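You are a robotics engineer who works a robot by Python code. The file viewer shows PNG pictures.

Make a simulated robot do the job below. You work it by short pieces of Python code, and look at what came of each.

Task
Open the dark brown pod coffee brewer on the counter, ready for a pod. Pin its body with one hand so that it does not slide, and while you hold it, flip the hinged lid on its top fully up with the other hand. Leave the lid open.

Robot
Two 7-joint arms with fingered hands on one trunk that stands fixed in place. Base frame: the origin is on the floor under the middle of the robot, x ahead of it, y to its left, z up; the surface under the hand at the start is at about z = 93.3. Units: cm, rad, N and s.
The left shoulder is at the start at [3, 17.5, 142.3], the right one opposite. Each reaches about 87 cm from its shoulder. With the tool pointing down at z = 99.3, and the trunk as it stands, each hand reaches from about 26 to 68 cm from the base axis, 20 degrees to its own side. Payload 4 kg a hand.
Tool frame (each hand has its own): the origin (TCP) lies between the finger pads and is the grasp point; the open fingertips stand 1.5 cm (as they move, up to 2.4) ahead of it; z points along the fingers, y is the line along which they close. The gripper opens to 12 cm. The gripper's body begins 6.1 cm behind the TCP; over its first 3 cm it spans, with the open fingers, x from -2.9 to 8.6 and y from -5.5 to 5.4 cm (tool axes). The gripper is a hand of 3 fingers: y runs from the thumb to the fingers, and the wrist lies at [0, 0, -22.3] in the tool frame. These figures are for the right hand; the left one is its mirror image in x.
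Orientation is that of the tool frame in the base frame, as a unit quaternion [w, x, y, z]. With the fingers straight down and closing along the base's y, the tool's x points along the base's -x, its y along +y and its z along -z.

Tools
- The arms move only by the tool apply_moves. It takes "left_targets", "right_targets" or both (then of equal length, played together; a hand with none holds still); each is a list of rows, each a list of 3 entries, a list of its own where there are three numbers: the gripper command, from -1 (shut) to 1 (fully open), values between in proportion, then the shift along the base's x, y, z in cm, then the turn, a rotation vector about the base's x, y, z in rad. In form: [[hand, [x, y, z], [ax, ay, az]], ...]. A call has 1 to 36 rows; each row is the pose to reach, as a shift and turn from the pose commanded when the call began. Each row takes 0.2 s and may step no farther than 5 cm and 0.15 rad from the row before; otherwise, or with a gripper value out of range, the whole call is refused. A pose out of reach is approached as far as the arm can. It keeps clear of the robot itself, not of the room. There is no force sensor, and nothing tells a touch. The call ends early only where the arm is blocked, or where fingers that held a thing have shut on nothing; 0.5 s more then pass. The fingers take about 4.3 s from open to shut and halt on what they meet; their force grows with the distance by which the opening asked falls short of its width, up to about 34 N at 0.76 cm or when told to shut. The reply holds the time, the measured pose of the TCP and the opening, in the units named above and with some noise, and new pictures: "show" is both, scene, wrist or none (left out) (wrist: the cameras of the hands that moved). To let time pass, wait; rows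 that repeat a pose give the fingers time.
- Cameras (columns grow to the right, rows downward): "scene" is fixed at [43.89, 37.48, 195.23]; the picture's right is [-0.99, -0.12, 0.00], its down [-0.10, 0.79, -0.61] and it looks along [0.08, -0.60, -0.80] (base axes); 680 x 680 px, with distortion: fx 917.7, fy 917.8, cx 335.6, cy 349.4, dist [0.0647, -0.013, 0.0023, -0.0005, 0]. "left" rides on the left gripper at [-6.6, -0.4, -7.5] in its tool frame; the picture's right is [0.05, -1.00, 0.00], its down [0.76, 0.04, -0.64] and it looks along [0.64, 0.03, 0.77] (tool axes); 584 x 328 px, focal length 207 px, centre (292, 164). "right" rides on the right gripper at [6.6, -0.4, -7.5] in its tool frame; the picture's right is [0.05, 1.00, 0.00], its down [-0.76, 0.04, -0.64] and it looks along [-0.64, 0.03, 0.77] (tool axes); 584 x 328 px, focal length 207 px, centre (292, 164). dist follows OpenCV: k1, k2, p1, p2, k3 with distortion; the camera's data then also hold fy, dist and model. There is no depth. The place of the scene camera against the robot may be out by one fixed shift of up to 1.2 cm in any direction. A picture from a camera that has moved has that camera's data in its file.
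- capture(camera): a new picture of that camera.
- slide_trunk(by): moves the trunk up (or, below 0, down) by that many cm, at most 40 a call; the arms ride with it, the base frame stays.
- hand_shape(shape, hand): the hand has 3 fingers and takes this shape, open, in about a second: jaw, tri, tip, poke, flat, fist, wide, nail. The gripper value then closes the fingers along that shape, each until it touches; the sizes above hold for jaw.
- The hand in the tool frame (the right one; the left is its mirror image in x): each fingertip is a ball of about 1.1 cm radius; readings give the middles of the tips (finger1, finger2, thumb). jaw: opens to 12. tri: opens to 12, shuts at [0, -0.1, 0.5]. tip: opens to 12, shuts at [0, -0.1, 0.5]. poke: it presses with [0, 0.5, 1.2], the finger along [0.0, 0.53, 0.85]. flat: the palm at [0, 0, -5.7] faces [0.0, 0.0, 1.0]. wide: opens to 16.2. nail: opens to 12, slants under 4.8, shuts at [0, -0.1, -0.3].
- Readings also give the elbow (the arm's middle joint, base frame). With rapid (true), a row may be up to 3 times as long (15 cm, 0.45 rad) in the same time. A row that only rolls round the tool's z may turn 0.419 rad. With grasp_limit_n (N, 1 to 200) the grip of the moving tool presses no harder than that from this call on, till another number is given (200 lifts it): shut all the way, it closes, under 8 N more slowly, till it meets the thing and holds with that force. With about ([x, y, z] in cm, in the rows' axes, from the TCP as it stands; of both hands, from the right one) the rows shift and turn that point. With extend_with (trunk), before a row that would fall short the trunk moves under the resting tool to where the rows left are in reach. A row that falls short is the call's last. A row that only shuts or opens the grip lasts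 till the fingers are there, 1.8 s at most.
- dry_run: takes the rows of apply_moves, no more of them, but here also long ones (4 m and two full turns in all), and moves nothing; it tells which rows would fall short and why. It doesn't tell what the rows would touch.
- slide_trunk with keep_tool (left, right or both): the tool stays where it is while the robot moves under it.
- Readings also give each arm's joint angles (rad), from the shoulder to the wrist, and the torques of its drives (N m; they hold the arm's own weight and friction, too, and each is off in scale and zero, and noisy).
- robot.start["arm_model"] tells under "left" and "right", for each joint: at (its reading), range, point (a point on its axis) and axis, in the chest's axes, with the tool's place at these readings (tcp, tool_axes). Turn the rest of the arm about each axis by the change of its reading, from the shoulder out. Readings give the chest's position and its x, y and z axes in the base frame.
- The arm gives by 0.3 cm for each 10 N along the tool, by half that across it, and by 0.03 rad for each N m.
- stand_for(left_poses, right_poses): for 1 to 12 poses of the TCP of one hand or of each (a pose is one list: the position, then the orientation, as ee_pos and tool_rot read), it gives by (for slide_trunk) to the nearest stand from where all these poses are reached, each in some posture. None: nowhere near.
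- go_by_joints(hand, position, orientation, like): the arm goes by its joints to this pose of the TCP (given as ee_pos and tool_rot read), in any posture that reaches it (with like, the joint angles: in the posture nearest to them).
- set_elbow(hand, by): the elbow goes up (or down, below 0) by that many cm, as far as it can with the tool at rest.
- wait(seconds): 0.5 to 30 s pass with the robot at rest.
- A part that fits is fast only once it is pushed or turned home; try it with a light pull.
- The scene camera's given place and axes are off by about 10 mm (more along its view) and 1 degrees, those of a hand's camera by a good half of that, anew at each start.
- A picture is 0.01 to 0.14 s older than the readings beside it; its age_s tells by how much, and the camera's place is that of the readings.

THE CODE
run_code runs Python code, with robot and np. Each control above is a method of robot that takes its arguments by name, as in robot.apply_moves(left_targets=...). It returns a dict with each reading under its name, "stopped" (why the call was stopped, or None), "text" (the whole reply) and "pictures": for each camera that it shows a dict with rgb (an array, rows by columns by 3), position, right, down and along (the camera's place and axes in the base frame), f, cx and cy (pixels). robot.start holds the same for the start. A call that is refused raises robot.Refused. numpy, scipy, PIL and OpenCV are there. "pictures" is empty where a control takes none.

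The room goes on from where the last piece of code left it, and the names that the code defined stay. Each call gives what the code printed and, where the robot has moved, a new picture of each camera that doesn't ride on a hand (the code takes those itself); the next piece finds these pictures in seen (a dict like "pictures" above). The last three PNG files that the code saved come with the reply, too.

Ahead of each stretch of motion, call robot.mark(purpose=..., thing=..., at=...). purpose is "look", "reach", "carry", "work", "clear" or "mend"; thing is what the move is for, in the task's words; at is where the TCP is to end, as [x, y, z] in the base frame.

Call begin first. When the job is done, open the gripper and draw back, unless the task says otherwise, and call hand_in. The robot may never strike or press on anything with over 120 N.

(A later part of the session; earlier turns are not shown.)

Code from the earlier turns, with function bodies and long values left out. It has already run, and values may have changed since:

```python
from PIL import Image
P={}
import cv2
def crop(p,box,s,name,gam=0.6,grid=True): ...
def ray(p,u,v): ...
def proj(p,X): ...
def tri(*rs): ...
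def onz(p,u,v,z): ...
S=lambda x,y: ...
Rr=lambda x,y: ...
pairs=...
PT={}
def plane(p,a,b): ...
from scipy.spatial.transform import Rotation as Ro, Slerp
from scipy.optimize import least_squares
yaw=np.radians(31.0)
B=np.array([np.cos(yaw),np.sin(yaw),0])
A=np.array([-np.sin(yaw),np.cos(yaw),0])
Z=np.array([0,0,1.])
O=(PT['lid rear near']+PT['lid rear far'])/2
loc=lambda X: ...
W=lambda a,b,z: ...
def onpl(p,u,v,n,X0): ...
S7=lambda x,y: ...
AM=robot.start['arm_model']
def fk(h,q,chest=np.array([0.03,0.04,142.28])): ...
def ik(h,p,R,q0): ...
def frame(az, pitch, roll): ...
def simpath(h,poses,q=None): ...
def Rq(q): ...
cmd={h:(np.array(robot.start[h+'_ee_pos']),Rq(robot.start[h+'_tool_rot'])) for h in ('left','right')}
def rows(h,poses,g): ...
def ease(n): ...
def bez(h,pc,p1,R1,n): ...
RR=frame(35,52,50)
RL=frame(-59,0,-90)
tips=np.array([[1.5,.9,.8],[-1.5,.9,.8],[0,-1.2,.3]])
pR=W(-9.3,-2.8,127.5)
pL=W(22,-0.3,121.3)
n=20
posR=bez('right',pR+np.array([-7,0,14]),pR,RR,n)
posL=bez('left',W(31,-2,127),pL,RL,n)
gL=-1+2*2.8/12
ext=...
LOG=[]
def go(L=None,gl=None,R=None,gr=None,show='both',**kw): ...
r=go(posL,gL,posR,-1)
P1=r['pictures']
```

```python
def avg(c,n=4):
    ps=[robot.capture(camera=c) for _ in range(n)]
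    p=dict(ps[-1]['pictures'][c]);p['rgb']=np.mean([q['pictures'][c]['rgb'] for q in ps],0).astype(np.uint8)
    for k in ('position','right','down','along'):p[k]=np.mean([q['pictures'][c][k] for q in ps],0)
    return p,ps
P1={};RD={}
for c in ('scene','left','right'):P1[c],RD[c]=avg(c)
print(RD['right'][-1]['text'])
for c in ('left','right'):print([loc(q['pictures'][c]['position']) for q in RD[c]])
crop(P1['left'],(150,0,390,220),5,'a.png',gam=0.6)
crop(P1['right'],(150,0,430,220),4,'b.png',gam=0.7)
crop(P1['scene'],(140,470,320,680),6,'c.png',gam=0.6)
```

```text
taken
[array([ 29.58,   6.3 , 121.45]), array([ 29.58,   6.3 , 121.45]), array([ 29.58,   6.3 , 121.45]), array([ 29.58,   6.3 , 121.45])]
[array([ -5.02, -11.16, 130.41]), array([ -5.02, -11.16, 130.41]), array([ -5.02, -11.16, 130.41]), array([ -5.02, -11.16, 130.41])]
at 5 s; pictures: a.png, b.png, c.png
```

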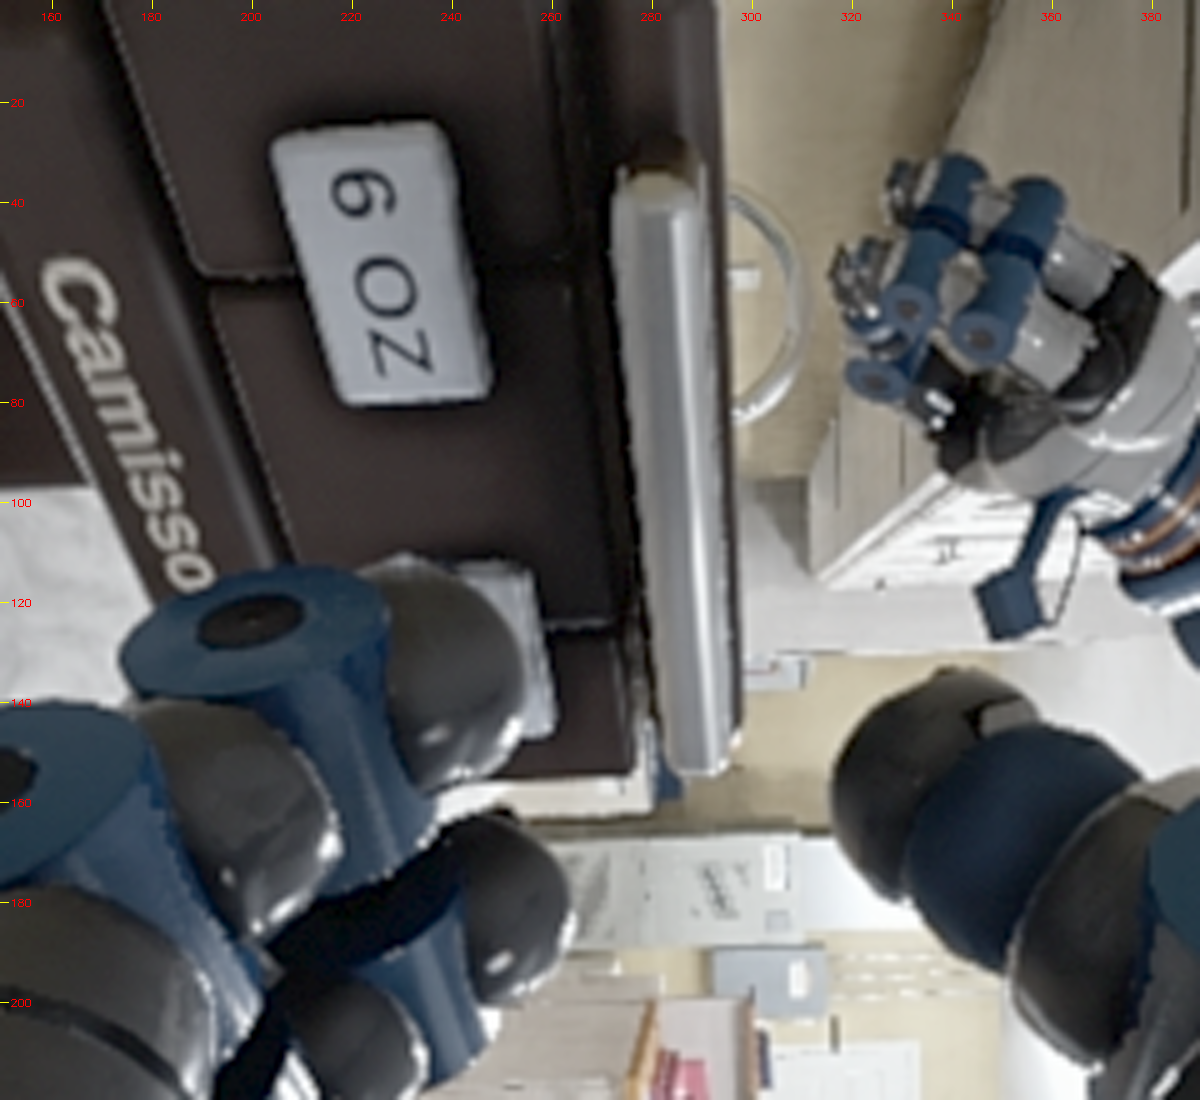

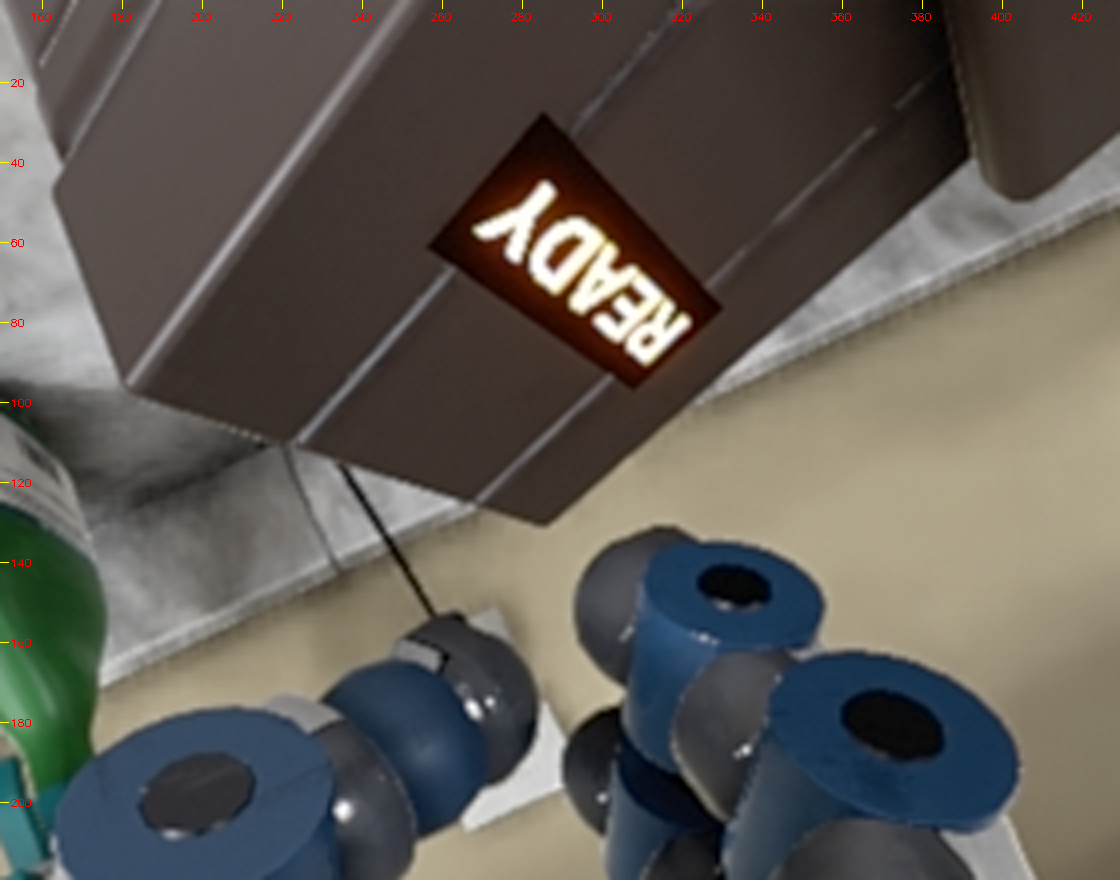

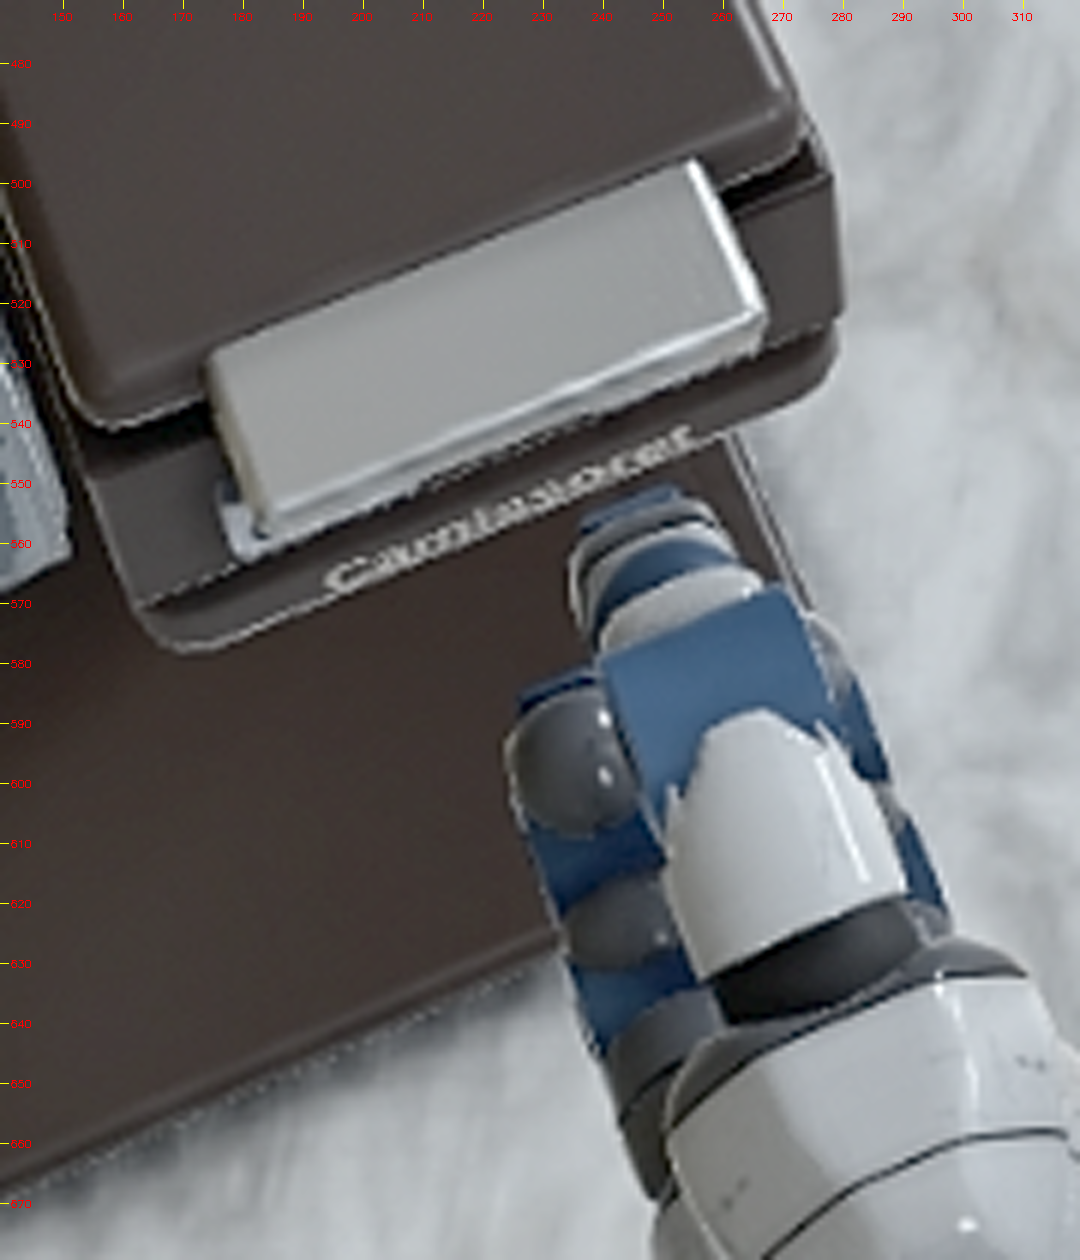

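```python
r1=LOG[-1]
def tipsW(r,h):
    return np.array(r[h+'_ee_pos'])+np.array(r[h+'_fingertips'])@Rq(r[h+'_tool_rot']).T
def ballpts(p,c,rad=1.1):
    d=c-p['position'];L=np.linalg.norm(d);d/=L
    e1=np.cross(d,[0,0,1.]);e1/=np.linalg.norm(e1);e2=np.cross(d,e1)
    t=np.linspace(0,2*np.pi,40);k=rad/np.sqrt(1-(rad/L)**2)
    return c+k*(np.outer(np.cos(t),e1)+np.outer(np.sin(t),e2))
def over(p,box,s,name,polys,gam=0.6):
    crop(p,box,s,name,gam=gam);im=np.array(Image.open(name))
    for X in polys:
        uv=(proj(p,X)-np.array(box[:2])+.5)*s
        cv2.polylines(im,[np.round(uv*16).astype(np.int32)],False,(0,255,0),1,cv2.LINE_AA,4)
    Image.fromarray(im).save(name)
TL=tipsW(r1,'left');TR=tipsW(r1,'right')
over(P1['left'],(150,0,390,220),5,'a.png',[ballpts(P1['left'],c) for c in np.r_[TL,TR]])
over(P1['right'],(150,0,430,220),4,'b.png',[ballpts(P1['right'],c) for c in TR])
over(P1['scene'],(70,220,230,390),7,'c.png',[ballpts(P1['scene'],c) for c in TR])
print((proj(P1['scene'],TL)-[140,470]+.5)*6)
```

```text
[[590.85 897.81]
 [792.03 819.17]
 [669.3  732.15]]
at 5 s; pictures: a.png, b.png, c.png
```

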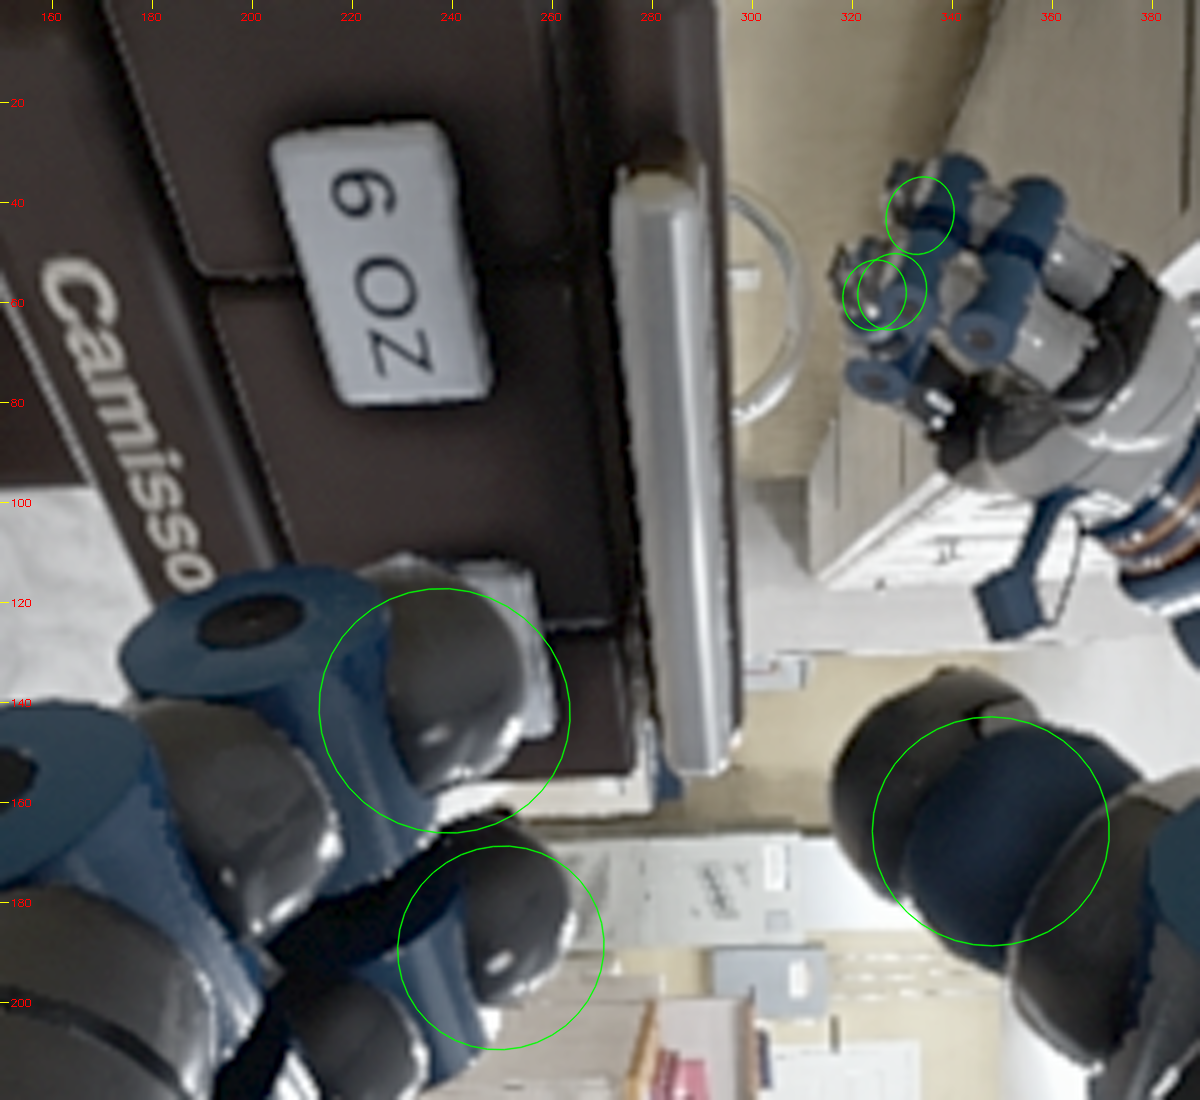

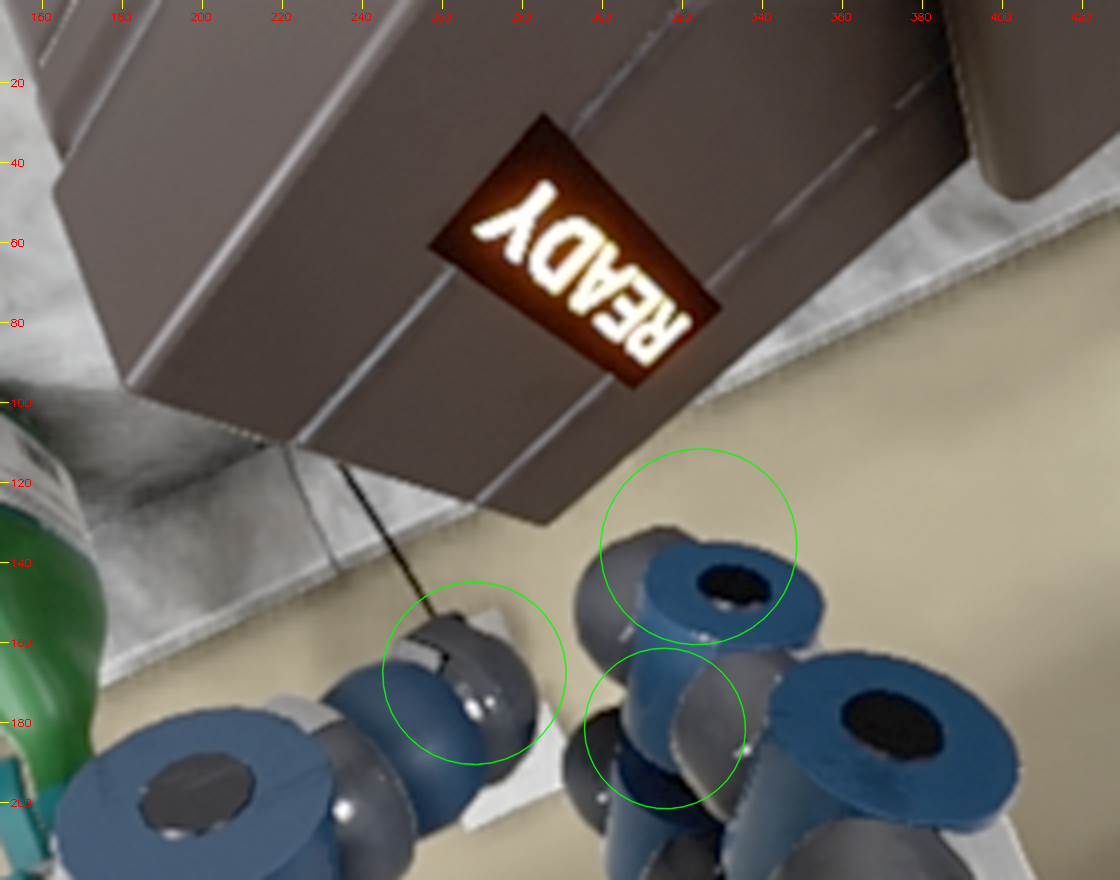

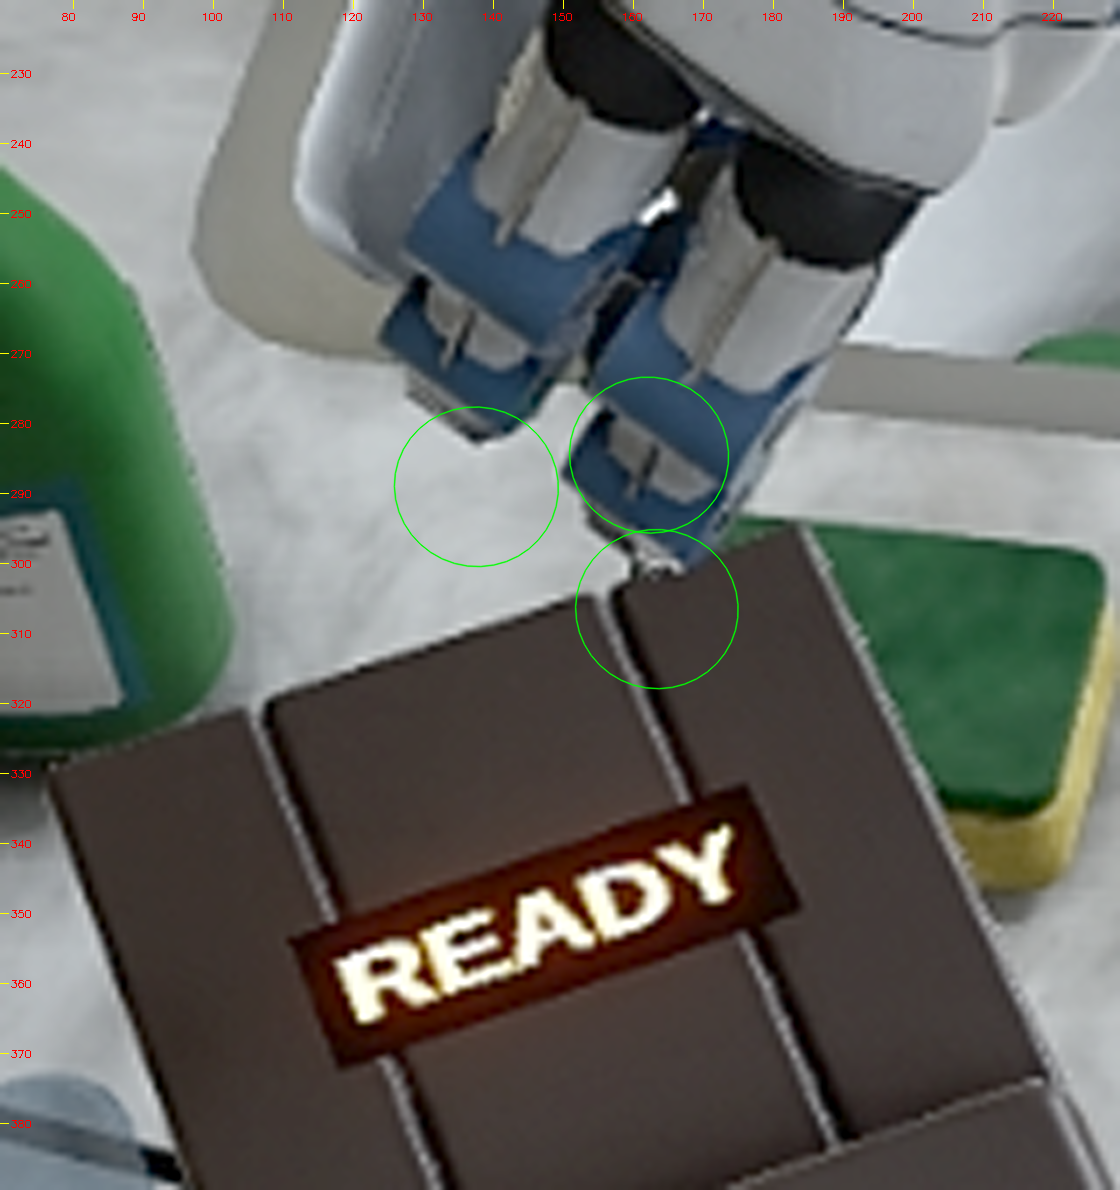

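```python
C=lambda ox,oy,s:(lambda x,y:np.array([x/s+ox-.5,y/s+oy-.5]))
s7=C(70,220,7);s6=C(140,470,6);s3=C(0,280,3);s2=C(0,0,2);r4=C(150,0,4);r8=C(255,70,8);l5=C(150,0,5)
def adj(p,d):
    M=np.stack([p['right'],p['down'],p['along']],1);U,_,V=np.linalg.svd(M);M=U@V
    q=dict(p);q['position']=p['position']+M@d[:3];M=M@Ro.from_rotvec(d[3:]).as_matrix()
    q['right'],q['down'],q['along']=M.T;return q
D0=dict(ox=O[0],oy=O[1],yaw=31,zt=121.4,L=25.6,w=5.8,g=2.7,r0=-7.5,r1=-5.4,rw=3.4,at=16,tw=3.8,ztt=122.5,ztb=121.7,ab=14.1,b0=1,b1=4,zb0=117.5,zb1=119.5,zs=116.4,Cb=3.5,Cz=115,rad=1.1)
names=list(D0)
VIEW={'s':('scene',P1['scene']),'r0':('right',P['right']),'r1':('right',P1['right']),'l1':('left',P1['left']),'l0':('left',P['left'])}
OBS=[]
def ob(v,uv,e,sig=1):OBS.append((v,uv,compile(e,'','eval'),sig,e))
for e,a,b,c in [('r0,-rw,zt',(748,784),(427,245),(266,735)),('r1,-rw,zt',(802,909),(543,111),(322,717)),('r1,rw,zt',(339,1069),(722,307),(416,860)),('r0,rw,zt',(288,940),(635,390),(362,882))]:
    ob('s',s7(*a),e,.5);ob('r1',r4(*b),e,.7);ob('r0',r8(*c),e,1)
for e,a,b,c in [('-12,-w,zt',(803,520),(120,388),(104,740)),('-12,w,zt',(43,768),(545,528),(275,953))]:
    ob('s',s7(*a),e,1);ob('r1',r4(*b),e,1.5);ob('r0',r8(*c),e,1)
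ob('s',s7(603,593),'-12,-g,zt');ob('s',s7(255,708),'-12,g,zt');ob('r1',r4(298,445),'-12,-g,zt');ob('r1',r4(476,503),'-12,g,zt');ob('r1',r4(52,190),'-12,-w,zs',1.5)
for e,a,sg in [('L-12,g,zs',(203,282),1.5),('L-12,g,zt',(574,270),2),('L-12,-g,zt',(618,626),2),('L-12,-w,zt',(634,778),2),
 ('ab,b1,zb0',(267,140),1),('ab,b1,zb1',(440,122),1),('ab,b0,zb1',(495,398),1),('ab,b0,zb0',(338,408),1),('ab,-b0,zb1',(530,572),1),('ab,-b1,zb1',(557,735),1),
 ('at,tw,ztb',(622,192),2),('at,tw,ztt',(703,188),2),('at,-tw,ztb',(668,775),1.2),('at,-tw,ztt',(732,773),1.2),('L-12,Cb,Cz',(78,298),1.5)]:ob('l1',l5(*a),e,sg)
for e,a,sg in [('L-12,w,zt',(90,477),1.5),('L-12,-w,zt',(832,175),1),('L-12,w,zs',(138,610),1),('L-12,-w,zs',(845,317),1),('ab,b1,zb1',(221,504),1),('ab,b1,zb0',(240,566),1),
 ('at,tw,ztt',(250,520),1.5),('at,-tw,ztt',(767,308),1.2),('at,tw,ztb',(260,542),1.5),('at,-tw,ztb',(769,337),1.5),('L-12,Cb,Cz',(343,578),1.5)]:ob('s',s6(*a),e,sg)
ob('r0',r8(1036,435),'at,-tw,ztt');ob('r0',r8(1096,647),'at,tw,ztt',1.5);ob('r0',r8(912,395),'L-12,-w,zt',1.5)
BALL=[]
for c,pts in zip(TL,[[(400,566),(470,583),(512,630),(527,685),(510,745),(470,778)],[(500,815),(550,850),(574,915),(550,975),(505,1000)],[(950,670),(880,700),(840,755),(833,810),(860,870),(890,897)]]):
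    BALL+=[('l1',l5(*q),c) for q in pts]
for c,pts in zip(TR,[[(665,526),(610,545),(575,605),(590,655),(625,682)],[(610,708),(575,735),(563,770),(575,810),(600,833)],[(480,628),(520,665),(537,715),(520,762),(492,783)]]):
    BALL+=[('r1',r4(*q),c) for q in pts]
BALL+=[('s',s6(*q),TL[0]) for q in [(506,760),(525,712),(575,690),(530,820),(580,833)]]
TL0=tipsW(robot.start,'left')
PTS=[('s',s7(655,470),TR[0],3),('s',s7(475,345),TR[1],3),('l1',l5(918,198),TR[1],2),('l1',l5(872,280),TR[0],2),('s',s2(752,1283),TL0[0],4),('s',s2(877,1298),TL0[1],4)]
def unpack(x):
    d=dict(zip(names,x[18:]));dl={'scene':x[:6],'left':x[6:12],'right':x[12:18]}
    return d,dl
def res(x,verbose=False):
    d,dl=unpack(x);V={k:adj(p,dl[c]) for k,(c,p) in VIEW.items()}
    y=np.radians(d['yaw']);M=np.array([[-np.sin(y),np.cos(y),0],[np.cos(y),np.sin(y),0],[0,0,1]]);o=np.array([d['ox'],d['oy'],0])
    out=[]
    for v,uv,e,sg,es in OBS:
        rr=(proj(V[v],o+np.array(eval(e,{},d))@M)[0]-uv);out+=list(rr/sg)
        if verbose and np.abs(rr/sg).max()>1.5:print(v,es,rr)
    for v,uv,c in BALL:
        oo,dd=ray(V[v],*uv);rr=np.linalg.norm(np.cross(c-oo,dd))-d['rad'];out.append(rr/.1)
        if verbose and abs(rr)>.12:print(v,'ball',rr)
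    for v,uv,c,sg in PTS:
        rr=proj(V[v],c)[0]-uv;out+=list(rr/sg)
        if verbose:print(v,'pt',rr)
    out+=list(x[:6]/np.array([1.2,1.2,1.6,.017,.017,.017]))+list(x[6:18]/np.tile([.5,.5,.7,.01,.01,.01],2))
    return np.array(out)
x0=np.r_[np.zeros(18),[D0[k] for k in names]]
sol=least_squares(res,x0,loss='soft_l1',x_scale='jac');res(sol.x,True)
sd=np.sqrt(np.diag(np.linalg.inv(sol.jac.T@sol.jac)))
d,dl=unpack(sol.x)
for k,s in zip(names,sd[18:]):print(k,round(d[k],2),'+-',round(s,2))
for k in dl:print(k,dl[k][:3],np.degrees(dl[k][3:]))
```

```text
r1 -12,-w,zt [2.76 0.67]
l1 ball 0.167499314657499
r1 ball -0.17526016781265052
r1 ball 0.1901937486095553
s ball -0.14007349851840134
s pt [0.24 2.54]
s pt [0.4  2.92]
l1 pt [-1.72  0.8 ]
l1 pt [ 1.84 -0.4 ]
s pt [-0.14 -1.32]
s pt [-0.93 -2.39]
ox 66.33 +- 0.1
oy -9.18 +- 0.08
yaw 31.64 +- 0.23
zt 119.8 +- 0.07
L 26.66 +- 0.11
w 5.89 +- 0.04
g 2.69 +- 0.05
r0 -7.53 +- 0.06
r1 -5.02 +- 0.07
rw 3.47 +- 0.03
at 17.1 +- 0.11
tw 3.92 +- 0.05
ztt 121.61 +- 0.08
ztb 120.7 +- 0.1
ab 15.35 +- 0.13
b0 1.28 +- 0.04
b1 4.32 +- 0.05
zb0 116.56 +- 0.09
zb1 118.66 +- 0.07
zs 114.95 +- 0.12
Cb 2.67 +- 0.1
Cz 113.24 +- 0.15
rad 1.07 +- 0.02
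scene [-0.02 -0.16 -0.96] [-1.15  0.13 -0.29]
left [ 0.4   0.27 -0.31] [-0.45 -0.12 -0.07]
right [ 0.24 -0.62 -1.34] [ 0.1   0.5  -0.14]
at 5 s; pictures: none, as the robot has not moved
```

```python
yaw=np.radians(d['yaw']);B=np.array([np.cos(yaw),np.sin(yaw),0]);A=np.array([-np.sin(yaw),np.cos(yaw),0]);O=np.array([d['ox'],d['oy'],0])
V={k:adj(p,dl[c]) for k,(c,p) in VIEW.items()}
print('TR',[loc(t) for t in TR]);print('TL',[loc(t) for t in TL])
pl=np.array(r1['left_ee_pos']);Rl=Rq(r1['left_tool_rot'])
for x in (-2.6,-2.8):
    print('distal joint',Rl.T@(onpl(V['l1'],*l5(252,622),Rl[:,0],pl+Rl@np.array([x,0,0]))-pl))
for dz in (-.5,0,.5):
    print('nail tip rel ball',loc(onz(V['s'],*s6(555,680),TL[0][2]+dz))-loc(TL[0]), 'thumb nail',loc(onz(V['s'],*s6(628,498),TL[2][2]+dz))-loc(TL[2]))
print('thumb nail tri',Rl.T@(tri(ray(V['s'],*s6(580,520)),ray(V['l1'],*l5(935,668)))[0]-pl))
for k in ['lid rear near','lid rear far','lid front near','lid front far','base front near']:
    a,b=pairs[k];X,e=tri(ray(V['s'],*S(*a)),ray(V['r0'],*Rr(*b)));print(k,loc(X),np.round(e,2))
print('lid rear far',loc(onpl(V['r1'],*r4(1025,205),B,W(0,5.7,0))),loc(onpl(V['r1'],*r4(980,185),B,W(0,5.7,0))))
print('lid bottom front',loc(onpl(V['s'],*s6(130,428),A,W(14.6,0,0))))
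n1,c1=plane(V['s'],(134,12),(2,335));n2,c2=plane(V['r0'],(5,253),(580,266.5))
print('cabinet',np.linalg.solve(np.array([n1,n2,[0,1,0]]),[c1,c2,-5]))
crop(P['scene'],(340,590,480,680),8,'a.png',gam=.7)
crop(P1['left'],(305,20,375,100),14,'b.png',gam=.7)
```

```text
TR [array([ -7.51,  -3.16, 126.84]), array([ -9.7 ,  -1.45, 127.94]), array([-10.43,  -3.96, 126.66])]
TL [array([ 21.34,   0.76, 118.78]), array([ 21.46,  -2.26, 118.74]), array([ 21.62,  -0.7 , 123.77])]
distal joint [-2.6   3.24 -0.34]
distal joint [-2.8   3.04 -0.71]
nail tip rel ball [-1.57 -0.11 -0.5 ] thumb nail [-1.85 -0.18 -0.5 ]
nail tip rel ball [-1.37 -0.08  0.  ] thumb nail [-1.63 -0.14  0.  ]
nail tip rel ball [-1.16 -0.05  0.5 ] thumb nail [-1.41 -0.09  0.5 ]
thumb nail tri [-0.56 -2.76  1.77]
lid rear near [  0.55  -5.49 121.4 ] [0.07 0.07]
lid rear far [  0.59   5.42 121.52] [0.12 0.12]
lid front near [ 14.23  -5.51 121.73] [0.02 0.02]
lid front far [ 14.18   5.59 121.37] [0.13 0.13]
base front near [14.39 -5.8  94.31] [0.06 0.06]
lid rear far [  0.59   5.7  121.41] [  0.28   5.7  120.39]
lid bottom front [ 14.6    5.12 120.67]
cabinet [ 72.6   -5.   142.79]
at 5 s; pictures: a.png, b.png
```

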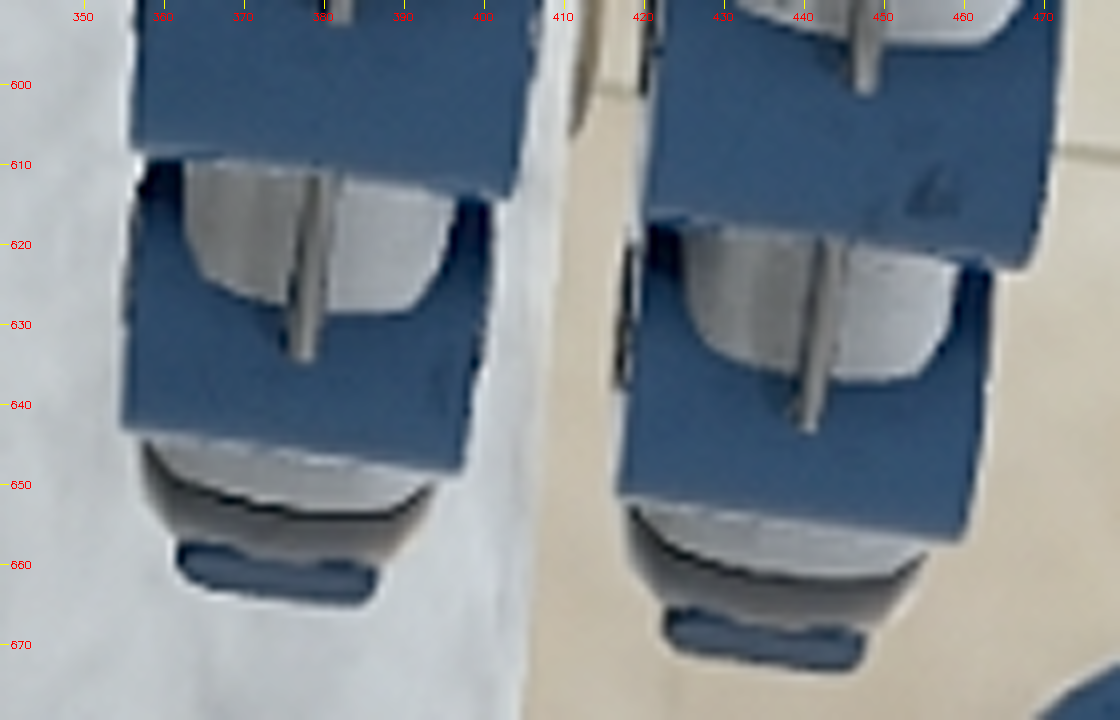

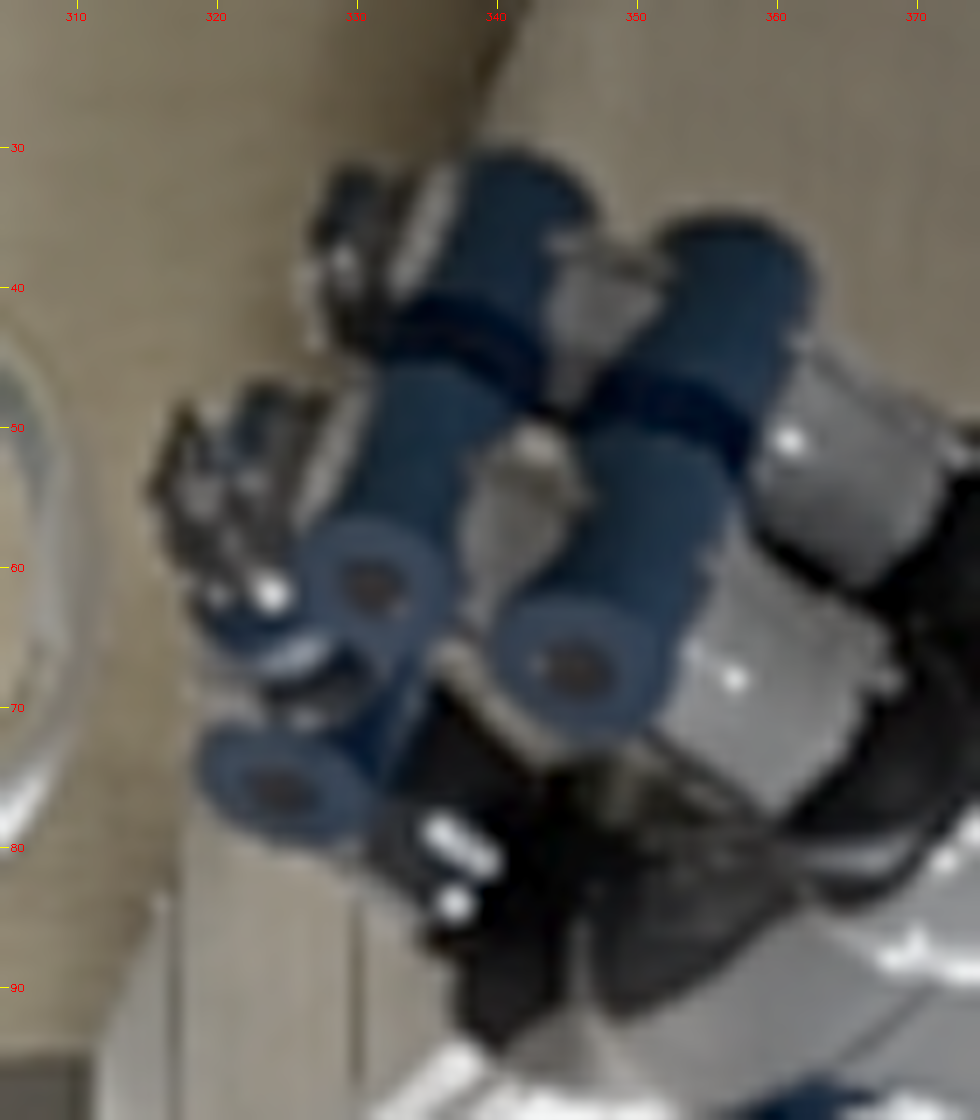

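```python
RR2=frame(35,52,44.5)
tp=np.array([[1.5,1.42,.78],[0,-1.1,.28]])
mid=(tp@RR2.T).mean(0)
errR=np.array(r1['right_ee_pos'])-cmd['right'][0]
pR2=W(-9.55,-2.8,119.8+1.07-0.42)-mid-errR
print([loc(pR2+errR+RR2@t) for t in tp])
robot.mark(purpose='work',thing='pin the body of the coffee brewer',at=pR2.tolist())
p0,Ra=cmd['right'];sl=Slerp([0,1],Ro.from_matrix([Ra,RR2]))
pos=[(p0+(pR2-p0)*s,sl(min(1,s/.85)).as_matrix()) for s in [.1,.3,.52,.7,.82,.9,.95,.98,1]]
r2=go(R=pos,gr=-1,show='none')
P2={}
for c in ('scene','left','right'):P2[c]=adj(avg(c,2)[0],dl[c])
def model():
    w,zt,af=d['w'],d['zt'],d['L']-12
    return [np.array([W(*q) for q in L]) for L in [[(-12,-w,zt),(-12,w,zt),(af,w,zt),(af,-w,zt),(-12,-w,zt)],
      [(d['r0'],-d['rw'],zt),(d['r0'],d['rw'],zt),(d['r1'],d['rw'],zt),(d['r1'],-d['rw'],zt),(d['r0'],-d['rw'],zt)],
      [(d['ab'],d['b0'],d['zb0']),(d['ab'],d['b1'],d['zb0']),(d['ab'],d['b1'],d['zb1']),(d['ab'],d['b0'],d['zb1']),(d['ab'],d['b0'],d['zb0'])]]]
print([loc(t) for t in tipsW(r2,'right')])
over(P2['right'],(0,0,584,328),2,'a.png',model(),.7)
over(P2['left'],(0,0,584,328),2,'b.png',model(),.7)
def jac(h,q):
    q=np.array(q);p,R,_=fk(h,q);return np.array([(fk(h,q+1e-4*e)[0]-p)/1e-4/100 for e in np.eye(7)])
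dt=np.array(r2['right_joint torques'])-r1['right_joint torques']
print('force est',np.linalg.lstsq(jac('right',r2['right_joint angles']),dt,rcond=None)[0])
```

```text
[array([ -8.1 ,  -2.46, 120.47]), array([-11.  ,  -3.14, 120.43])]
time: 6.9
left_ee_pos: [54.02, 8.91, 121.1]
left_tool_rot: [-0.189, 0.19, -0.681, 0.682]
left_gripper_width: 2.82
left_shape: jaw
left_fingertips: [[-1.47, 2.37, 0.52], [1.55, 2.42, 0.44], [0.01, -2.62, 0.26]]
left_joint angles: [0.785, 1.175, 0.482, 1.763, 1.33, 0.864, 0.155]
left_joint torques: [-5.23, -14.95, 5.88, -0.61, 0.13, 1.11, 0.01]
left_elbow: [26.7, 41.07, 144.18]
right_ee_pos: [69.21, -19.34, 121.81]
right_tool_rot: [0.249, 0.077, 0.942, 0.21]
right_gripper_width: 0.02
right_shape: jaw
right_fingertips: [[1.63, 0.43, 0.61], [-1.77, 0.44, 0.54], [0.02, -0.66, 0.29]]
right_joint angles: [0.272, 0.972, 0.157, 1.248, 0.103, 0.428, -1.799]
right_joint torques: [-7.33, -8.78, 1.33, -3.1, -0.26, -0.32, -0.11]
right_elbow: [31.65, -29.88, 154.41]
right joints allow a turn about the tool's z of: [5.411, -1.92]
trunk travel left (down, up): [-48.5, 5.5]
chest position: [-0.13, -0.06, 142.33]
chest axes: [[1.0, -0.0001, 0.0013], [0.0001, 1.0, 0.0], [-0.0013, 0.0, 1.0]]
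left loc [ 21.85  -0.99 121.1 ] cmd [ 21.64  -0.66 121.3 ] rot err [-2.  1.  1.]
right loc [-10.16  -2.88 121.81] cmd [-10.2   -2.68 121.28] rot err [3. 2. 4.]
[array([ -8.73,  -3.27, 120.8 ]), array([-10.99,  -1.25, 122.35]), array([-10.63,  -3.05, 121.29])]
force est [-0.19  1.81 -7.16]
at 7 s; pictures: scene, a.png, b.png
```

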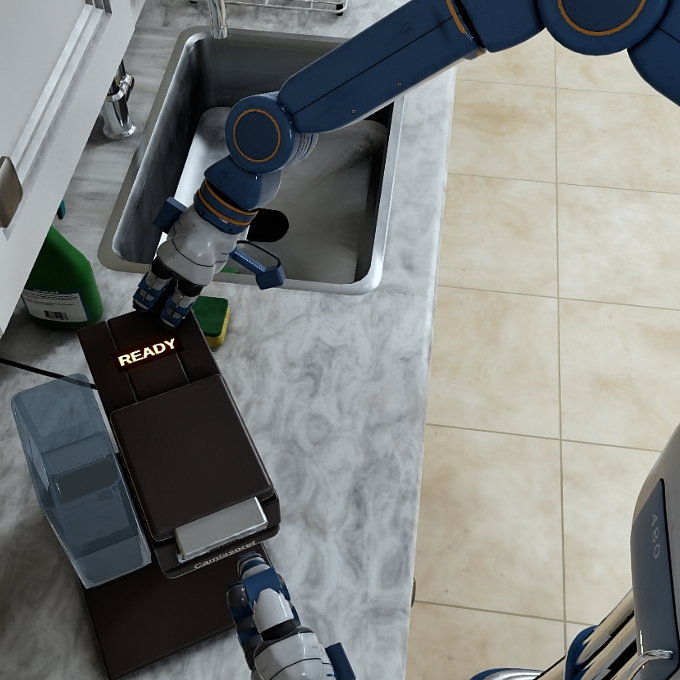

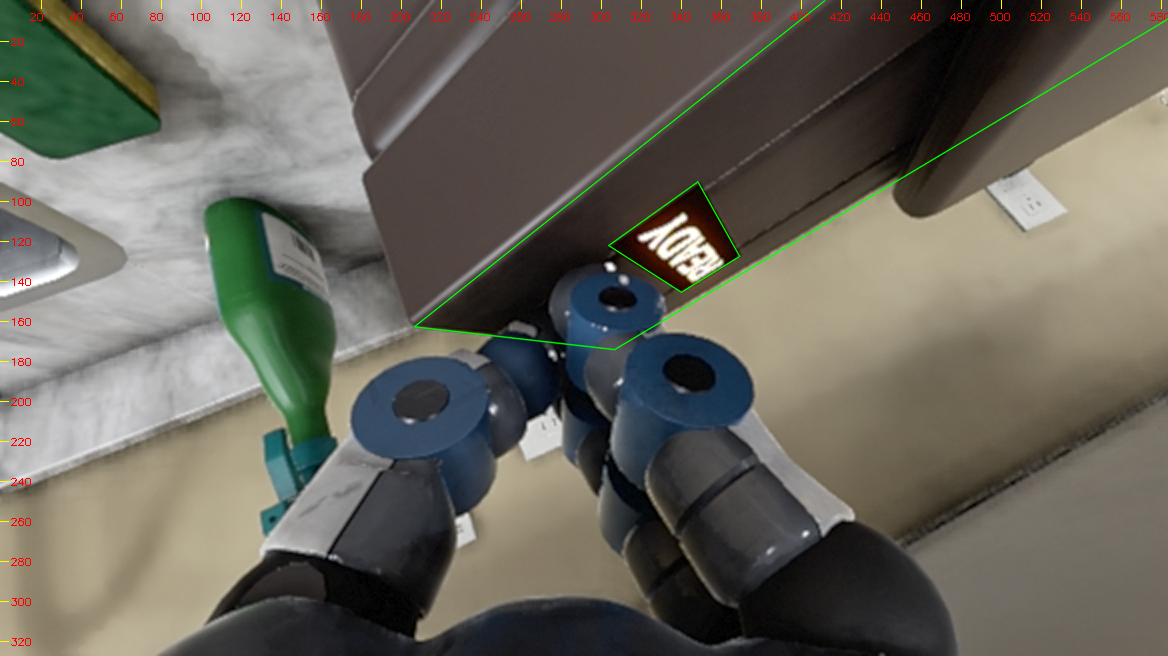

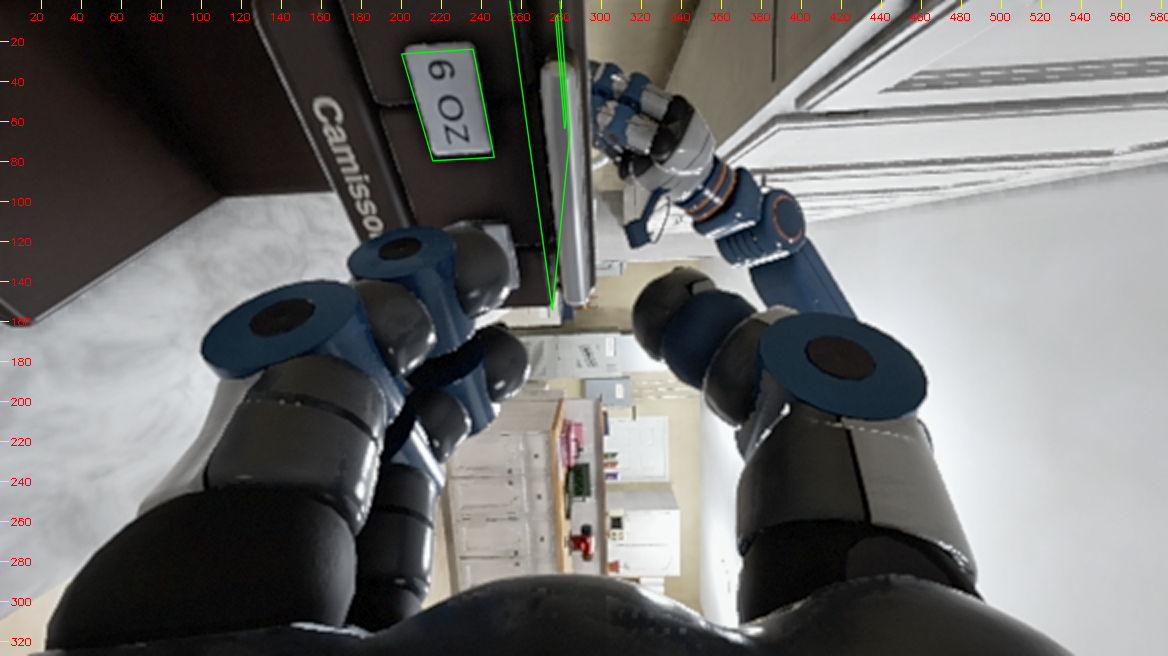

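```python
RL2=frame(d['yaw']-90+10,0,-90)
f2=np.array([1.52,2.40,0.48]);f1=np.array([-1.5,2.40,0.48])
errL=0.22*A-0.42*B-0.18*Z
def Lpose(a,b,z,R=RL2):return (W(a,b,z)-R@f2-errL,R)
pL2=Lpose(16.25,0,119.42)[0]
p0,Ra=cmd['left'];sl=Slerp([0,1],Ro.from_matrix([Ra,RL2]))
dv=pL2-p0;da=(dv@A)*A
posL=[]
for s in ease(8):
    u=min(1,s/.7);u=u*(2-u)
    posL.append((p0+da*s+(dv-da)*u,sl(u).as_matrix()))
pR3=cmd['right'][0]-0.35*Z+0.08*B
posR=[(cmd['right'][0]+(pR3-cmd['right'][0])*min(1,(i+1)/3),RR2) for i in range(8)]
robot.mark(purpose='reach',thing='tab of the hinged lid',at=pL2.tolist())
r3=go(posL,gL,posR,-1,show='none')
P3={}
for c in ('scene','left','right'):P3[c]=adj(avg(c,2)[0],dl[c])
T3=tipsW(r3,'left');print([loc(t) for t in T3]);print([loc(t) for t in tipsW(r3,'right')])
over(P3['left'],(110,0,430,260),4,'b.png',model()[2:]+[ballpts(P3['left'],c) for c in T3],.6)
crop(P3['scene'],(120,450,320,650),5,'a.png')
```

```text
time: 9.4
left_ee_pos: [59.17, 6.18, 122.04]
left_tool_rot: [-0.253, 0.252, -0.66, 0.661]
left_gripper_width: 2.81
left_shape: jaw
left_fingertips: [[-1.44, 2.53, 0.52], [1.51, 2.48, 0.45], [0.01, -2.62, 0.26]]
left_joint angles: [0.771, 1.274, 0.632, 1.751, 1.651, 0.696, -0.131]
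left_joint torques: [-5.83, -14.53, 6.84, -0.52, -0.17, 1.2, 0.03]
left_elbow: [28.05, 39.87, 141.83]
right_ee_pos: [69.16, -19.33, 121.79]
right_tool_rot: [0.25, 0.079, 0.942, 0.21]
right_gripper_width: 0.02
right_shape: jaw
right_fingertips: [[1.46, 0.48, 0.58], [-1.75, 0.51, 0.48], [0.02, -0.66, 0.29]]
right_joint angles: [0.274, 0.972, 0.159, 1.25, 0.103, 0.424, -1.801]
right_joint torques: [-6.67, -7.38, 1.35, -0.53, -0.37, 0.02, -0.13]
right_elbow: [31.39, -29.95, 154.83]
left joints allow a turn about the tool's z of: [2.967, -3.142]
right joints allow a turn about the tool's z of: [5.411, -1.92]
trunk travel left (down, up): [-48.5, 5.5]
chest position: [-0.24, 0.05, 142.38]
chest axes: [[1.0, 0.0, 0.0017], [0.0, 1.0, 0.0001], [-0.0017, -0.0001, 1.0]]
left loc [ 16.83   1.96 122.04] cmd [ 16.77   1.83 122.  ] rot err [-1. -2.  4.]
right loc [-10.13  -2.92 121.79] cmd [-10.2   -2.6  120.93] rot err [ 4.  0. -0.]
[array([ 16.57,   3.47, 119.51]), array([ 16.11,   0.56, 119.56]), array([ 16.58,   1.99, 124.66])]
[array([ -8.77,  -3.19, 120.9 ]), array([-10.9 ,  -1.31, 122.4 ]), array([-10.6 ,  -3.08, 121.27])]
at 9 s; pictures: scene, b.png, a.png
```

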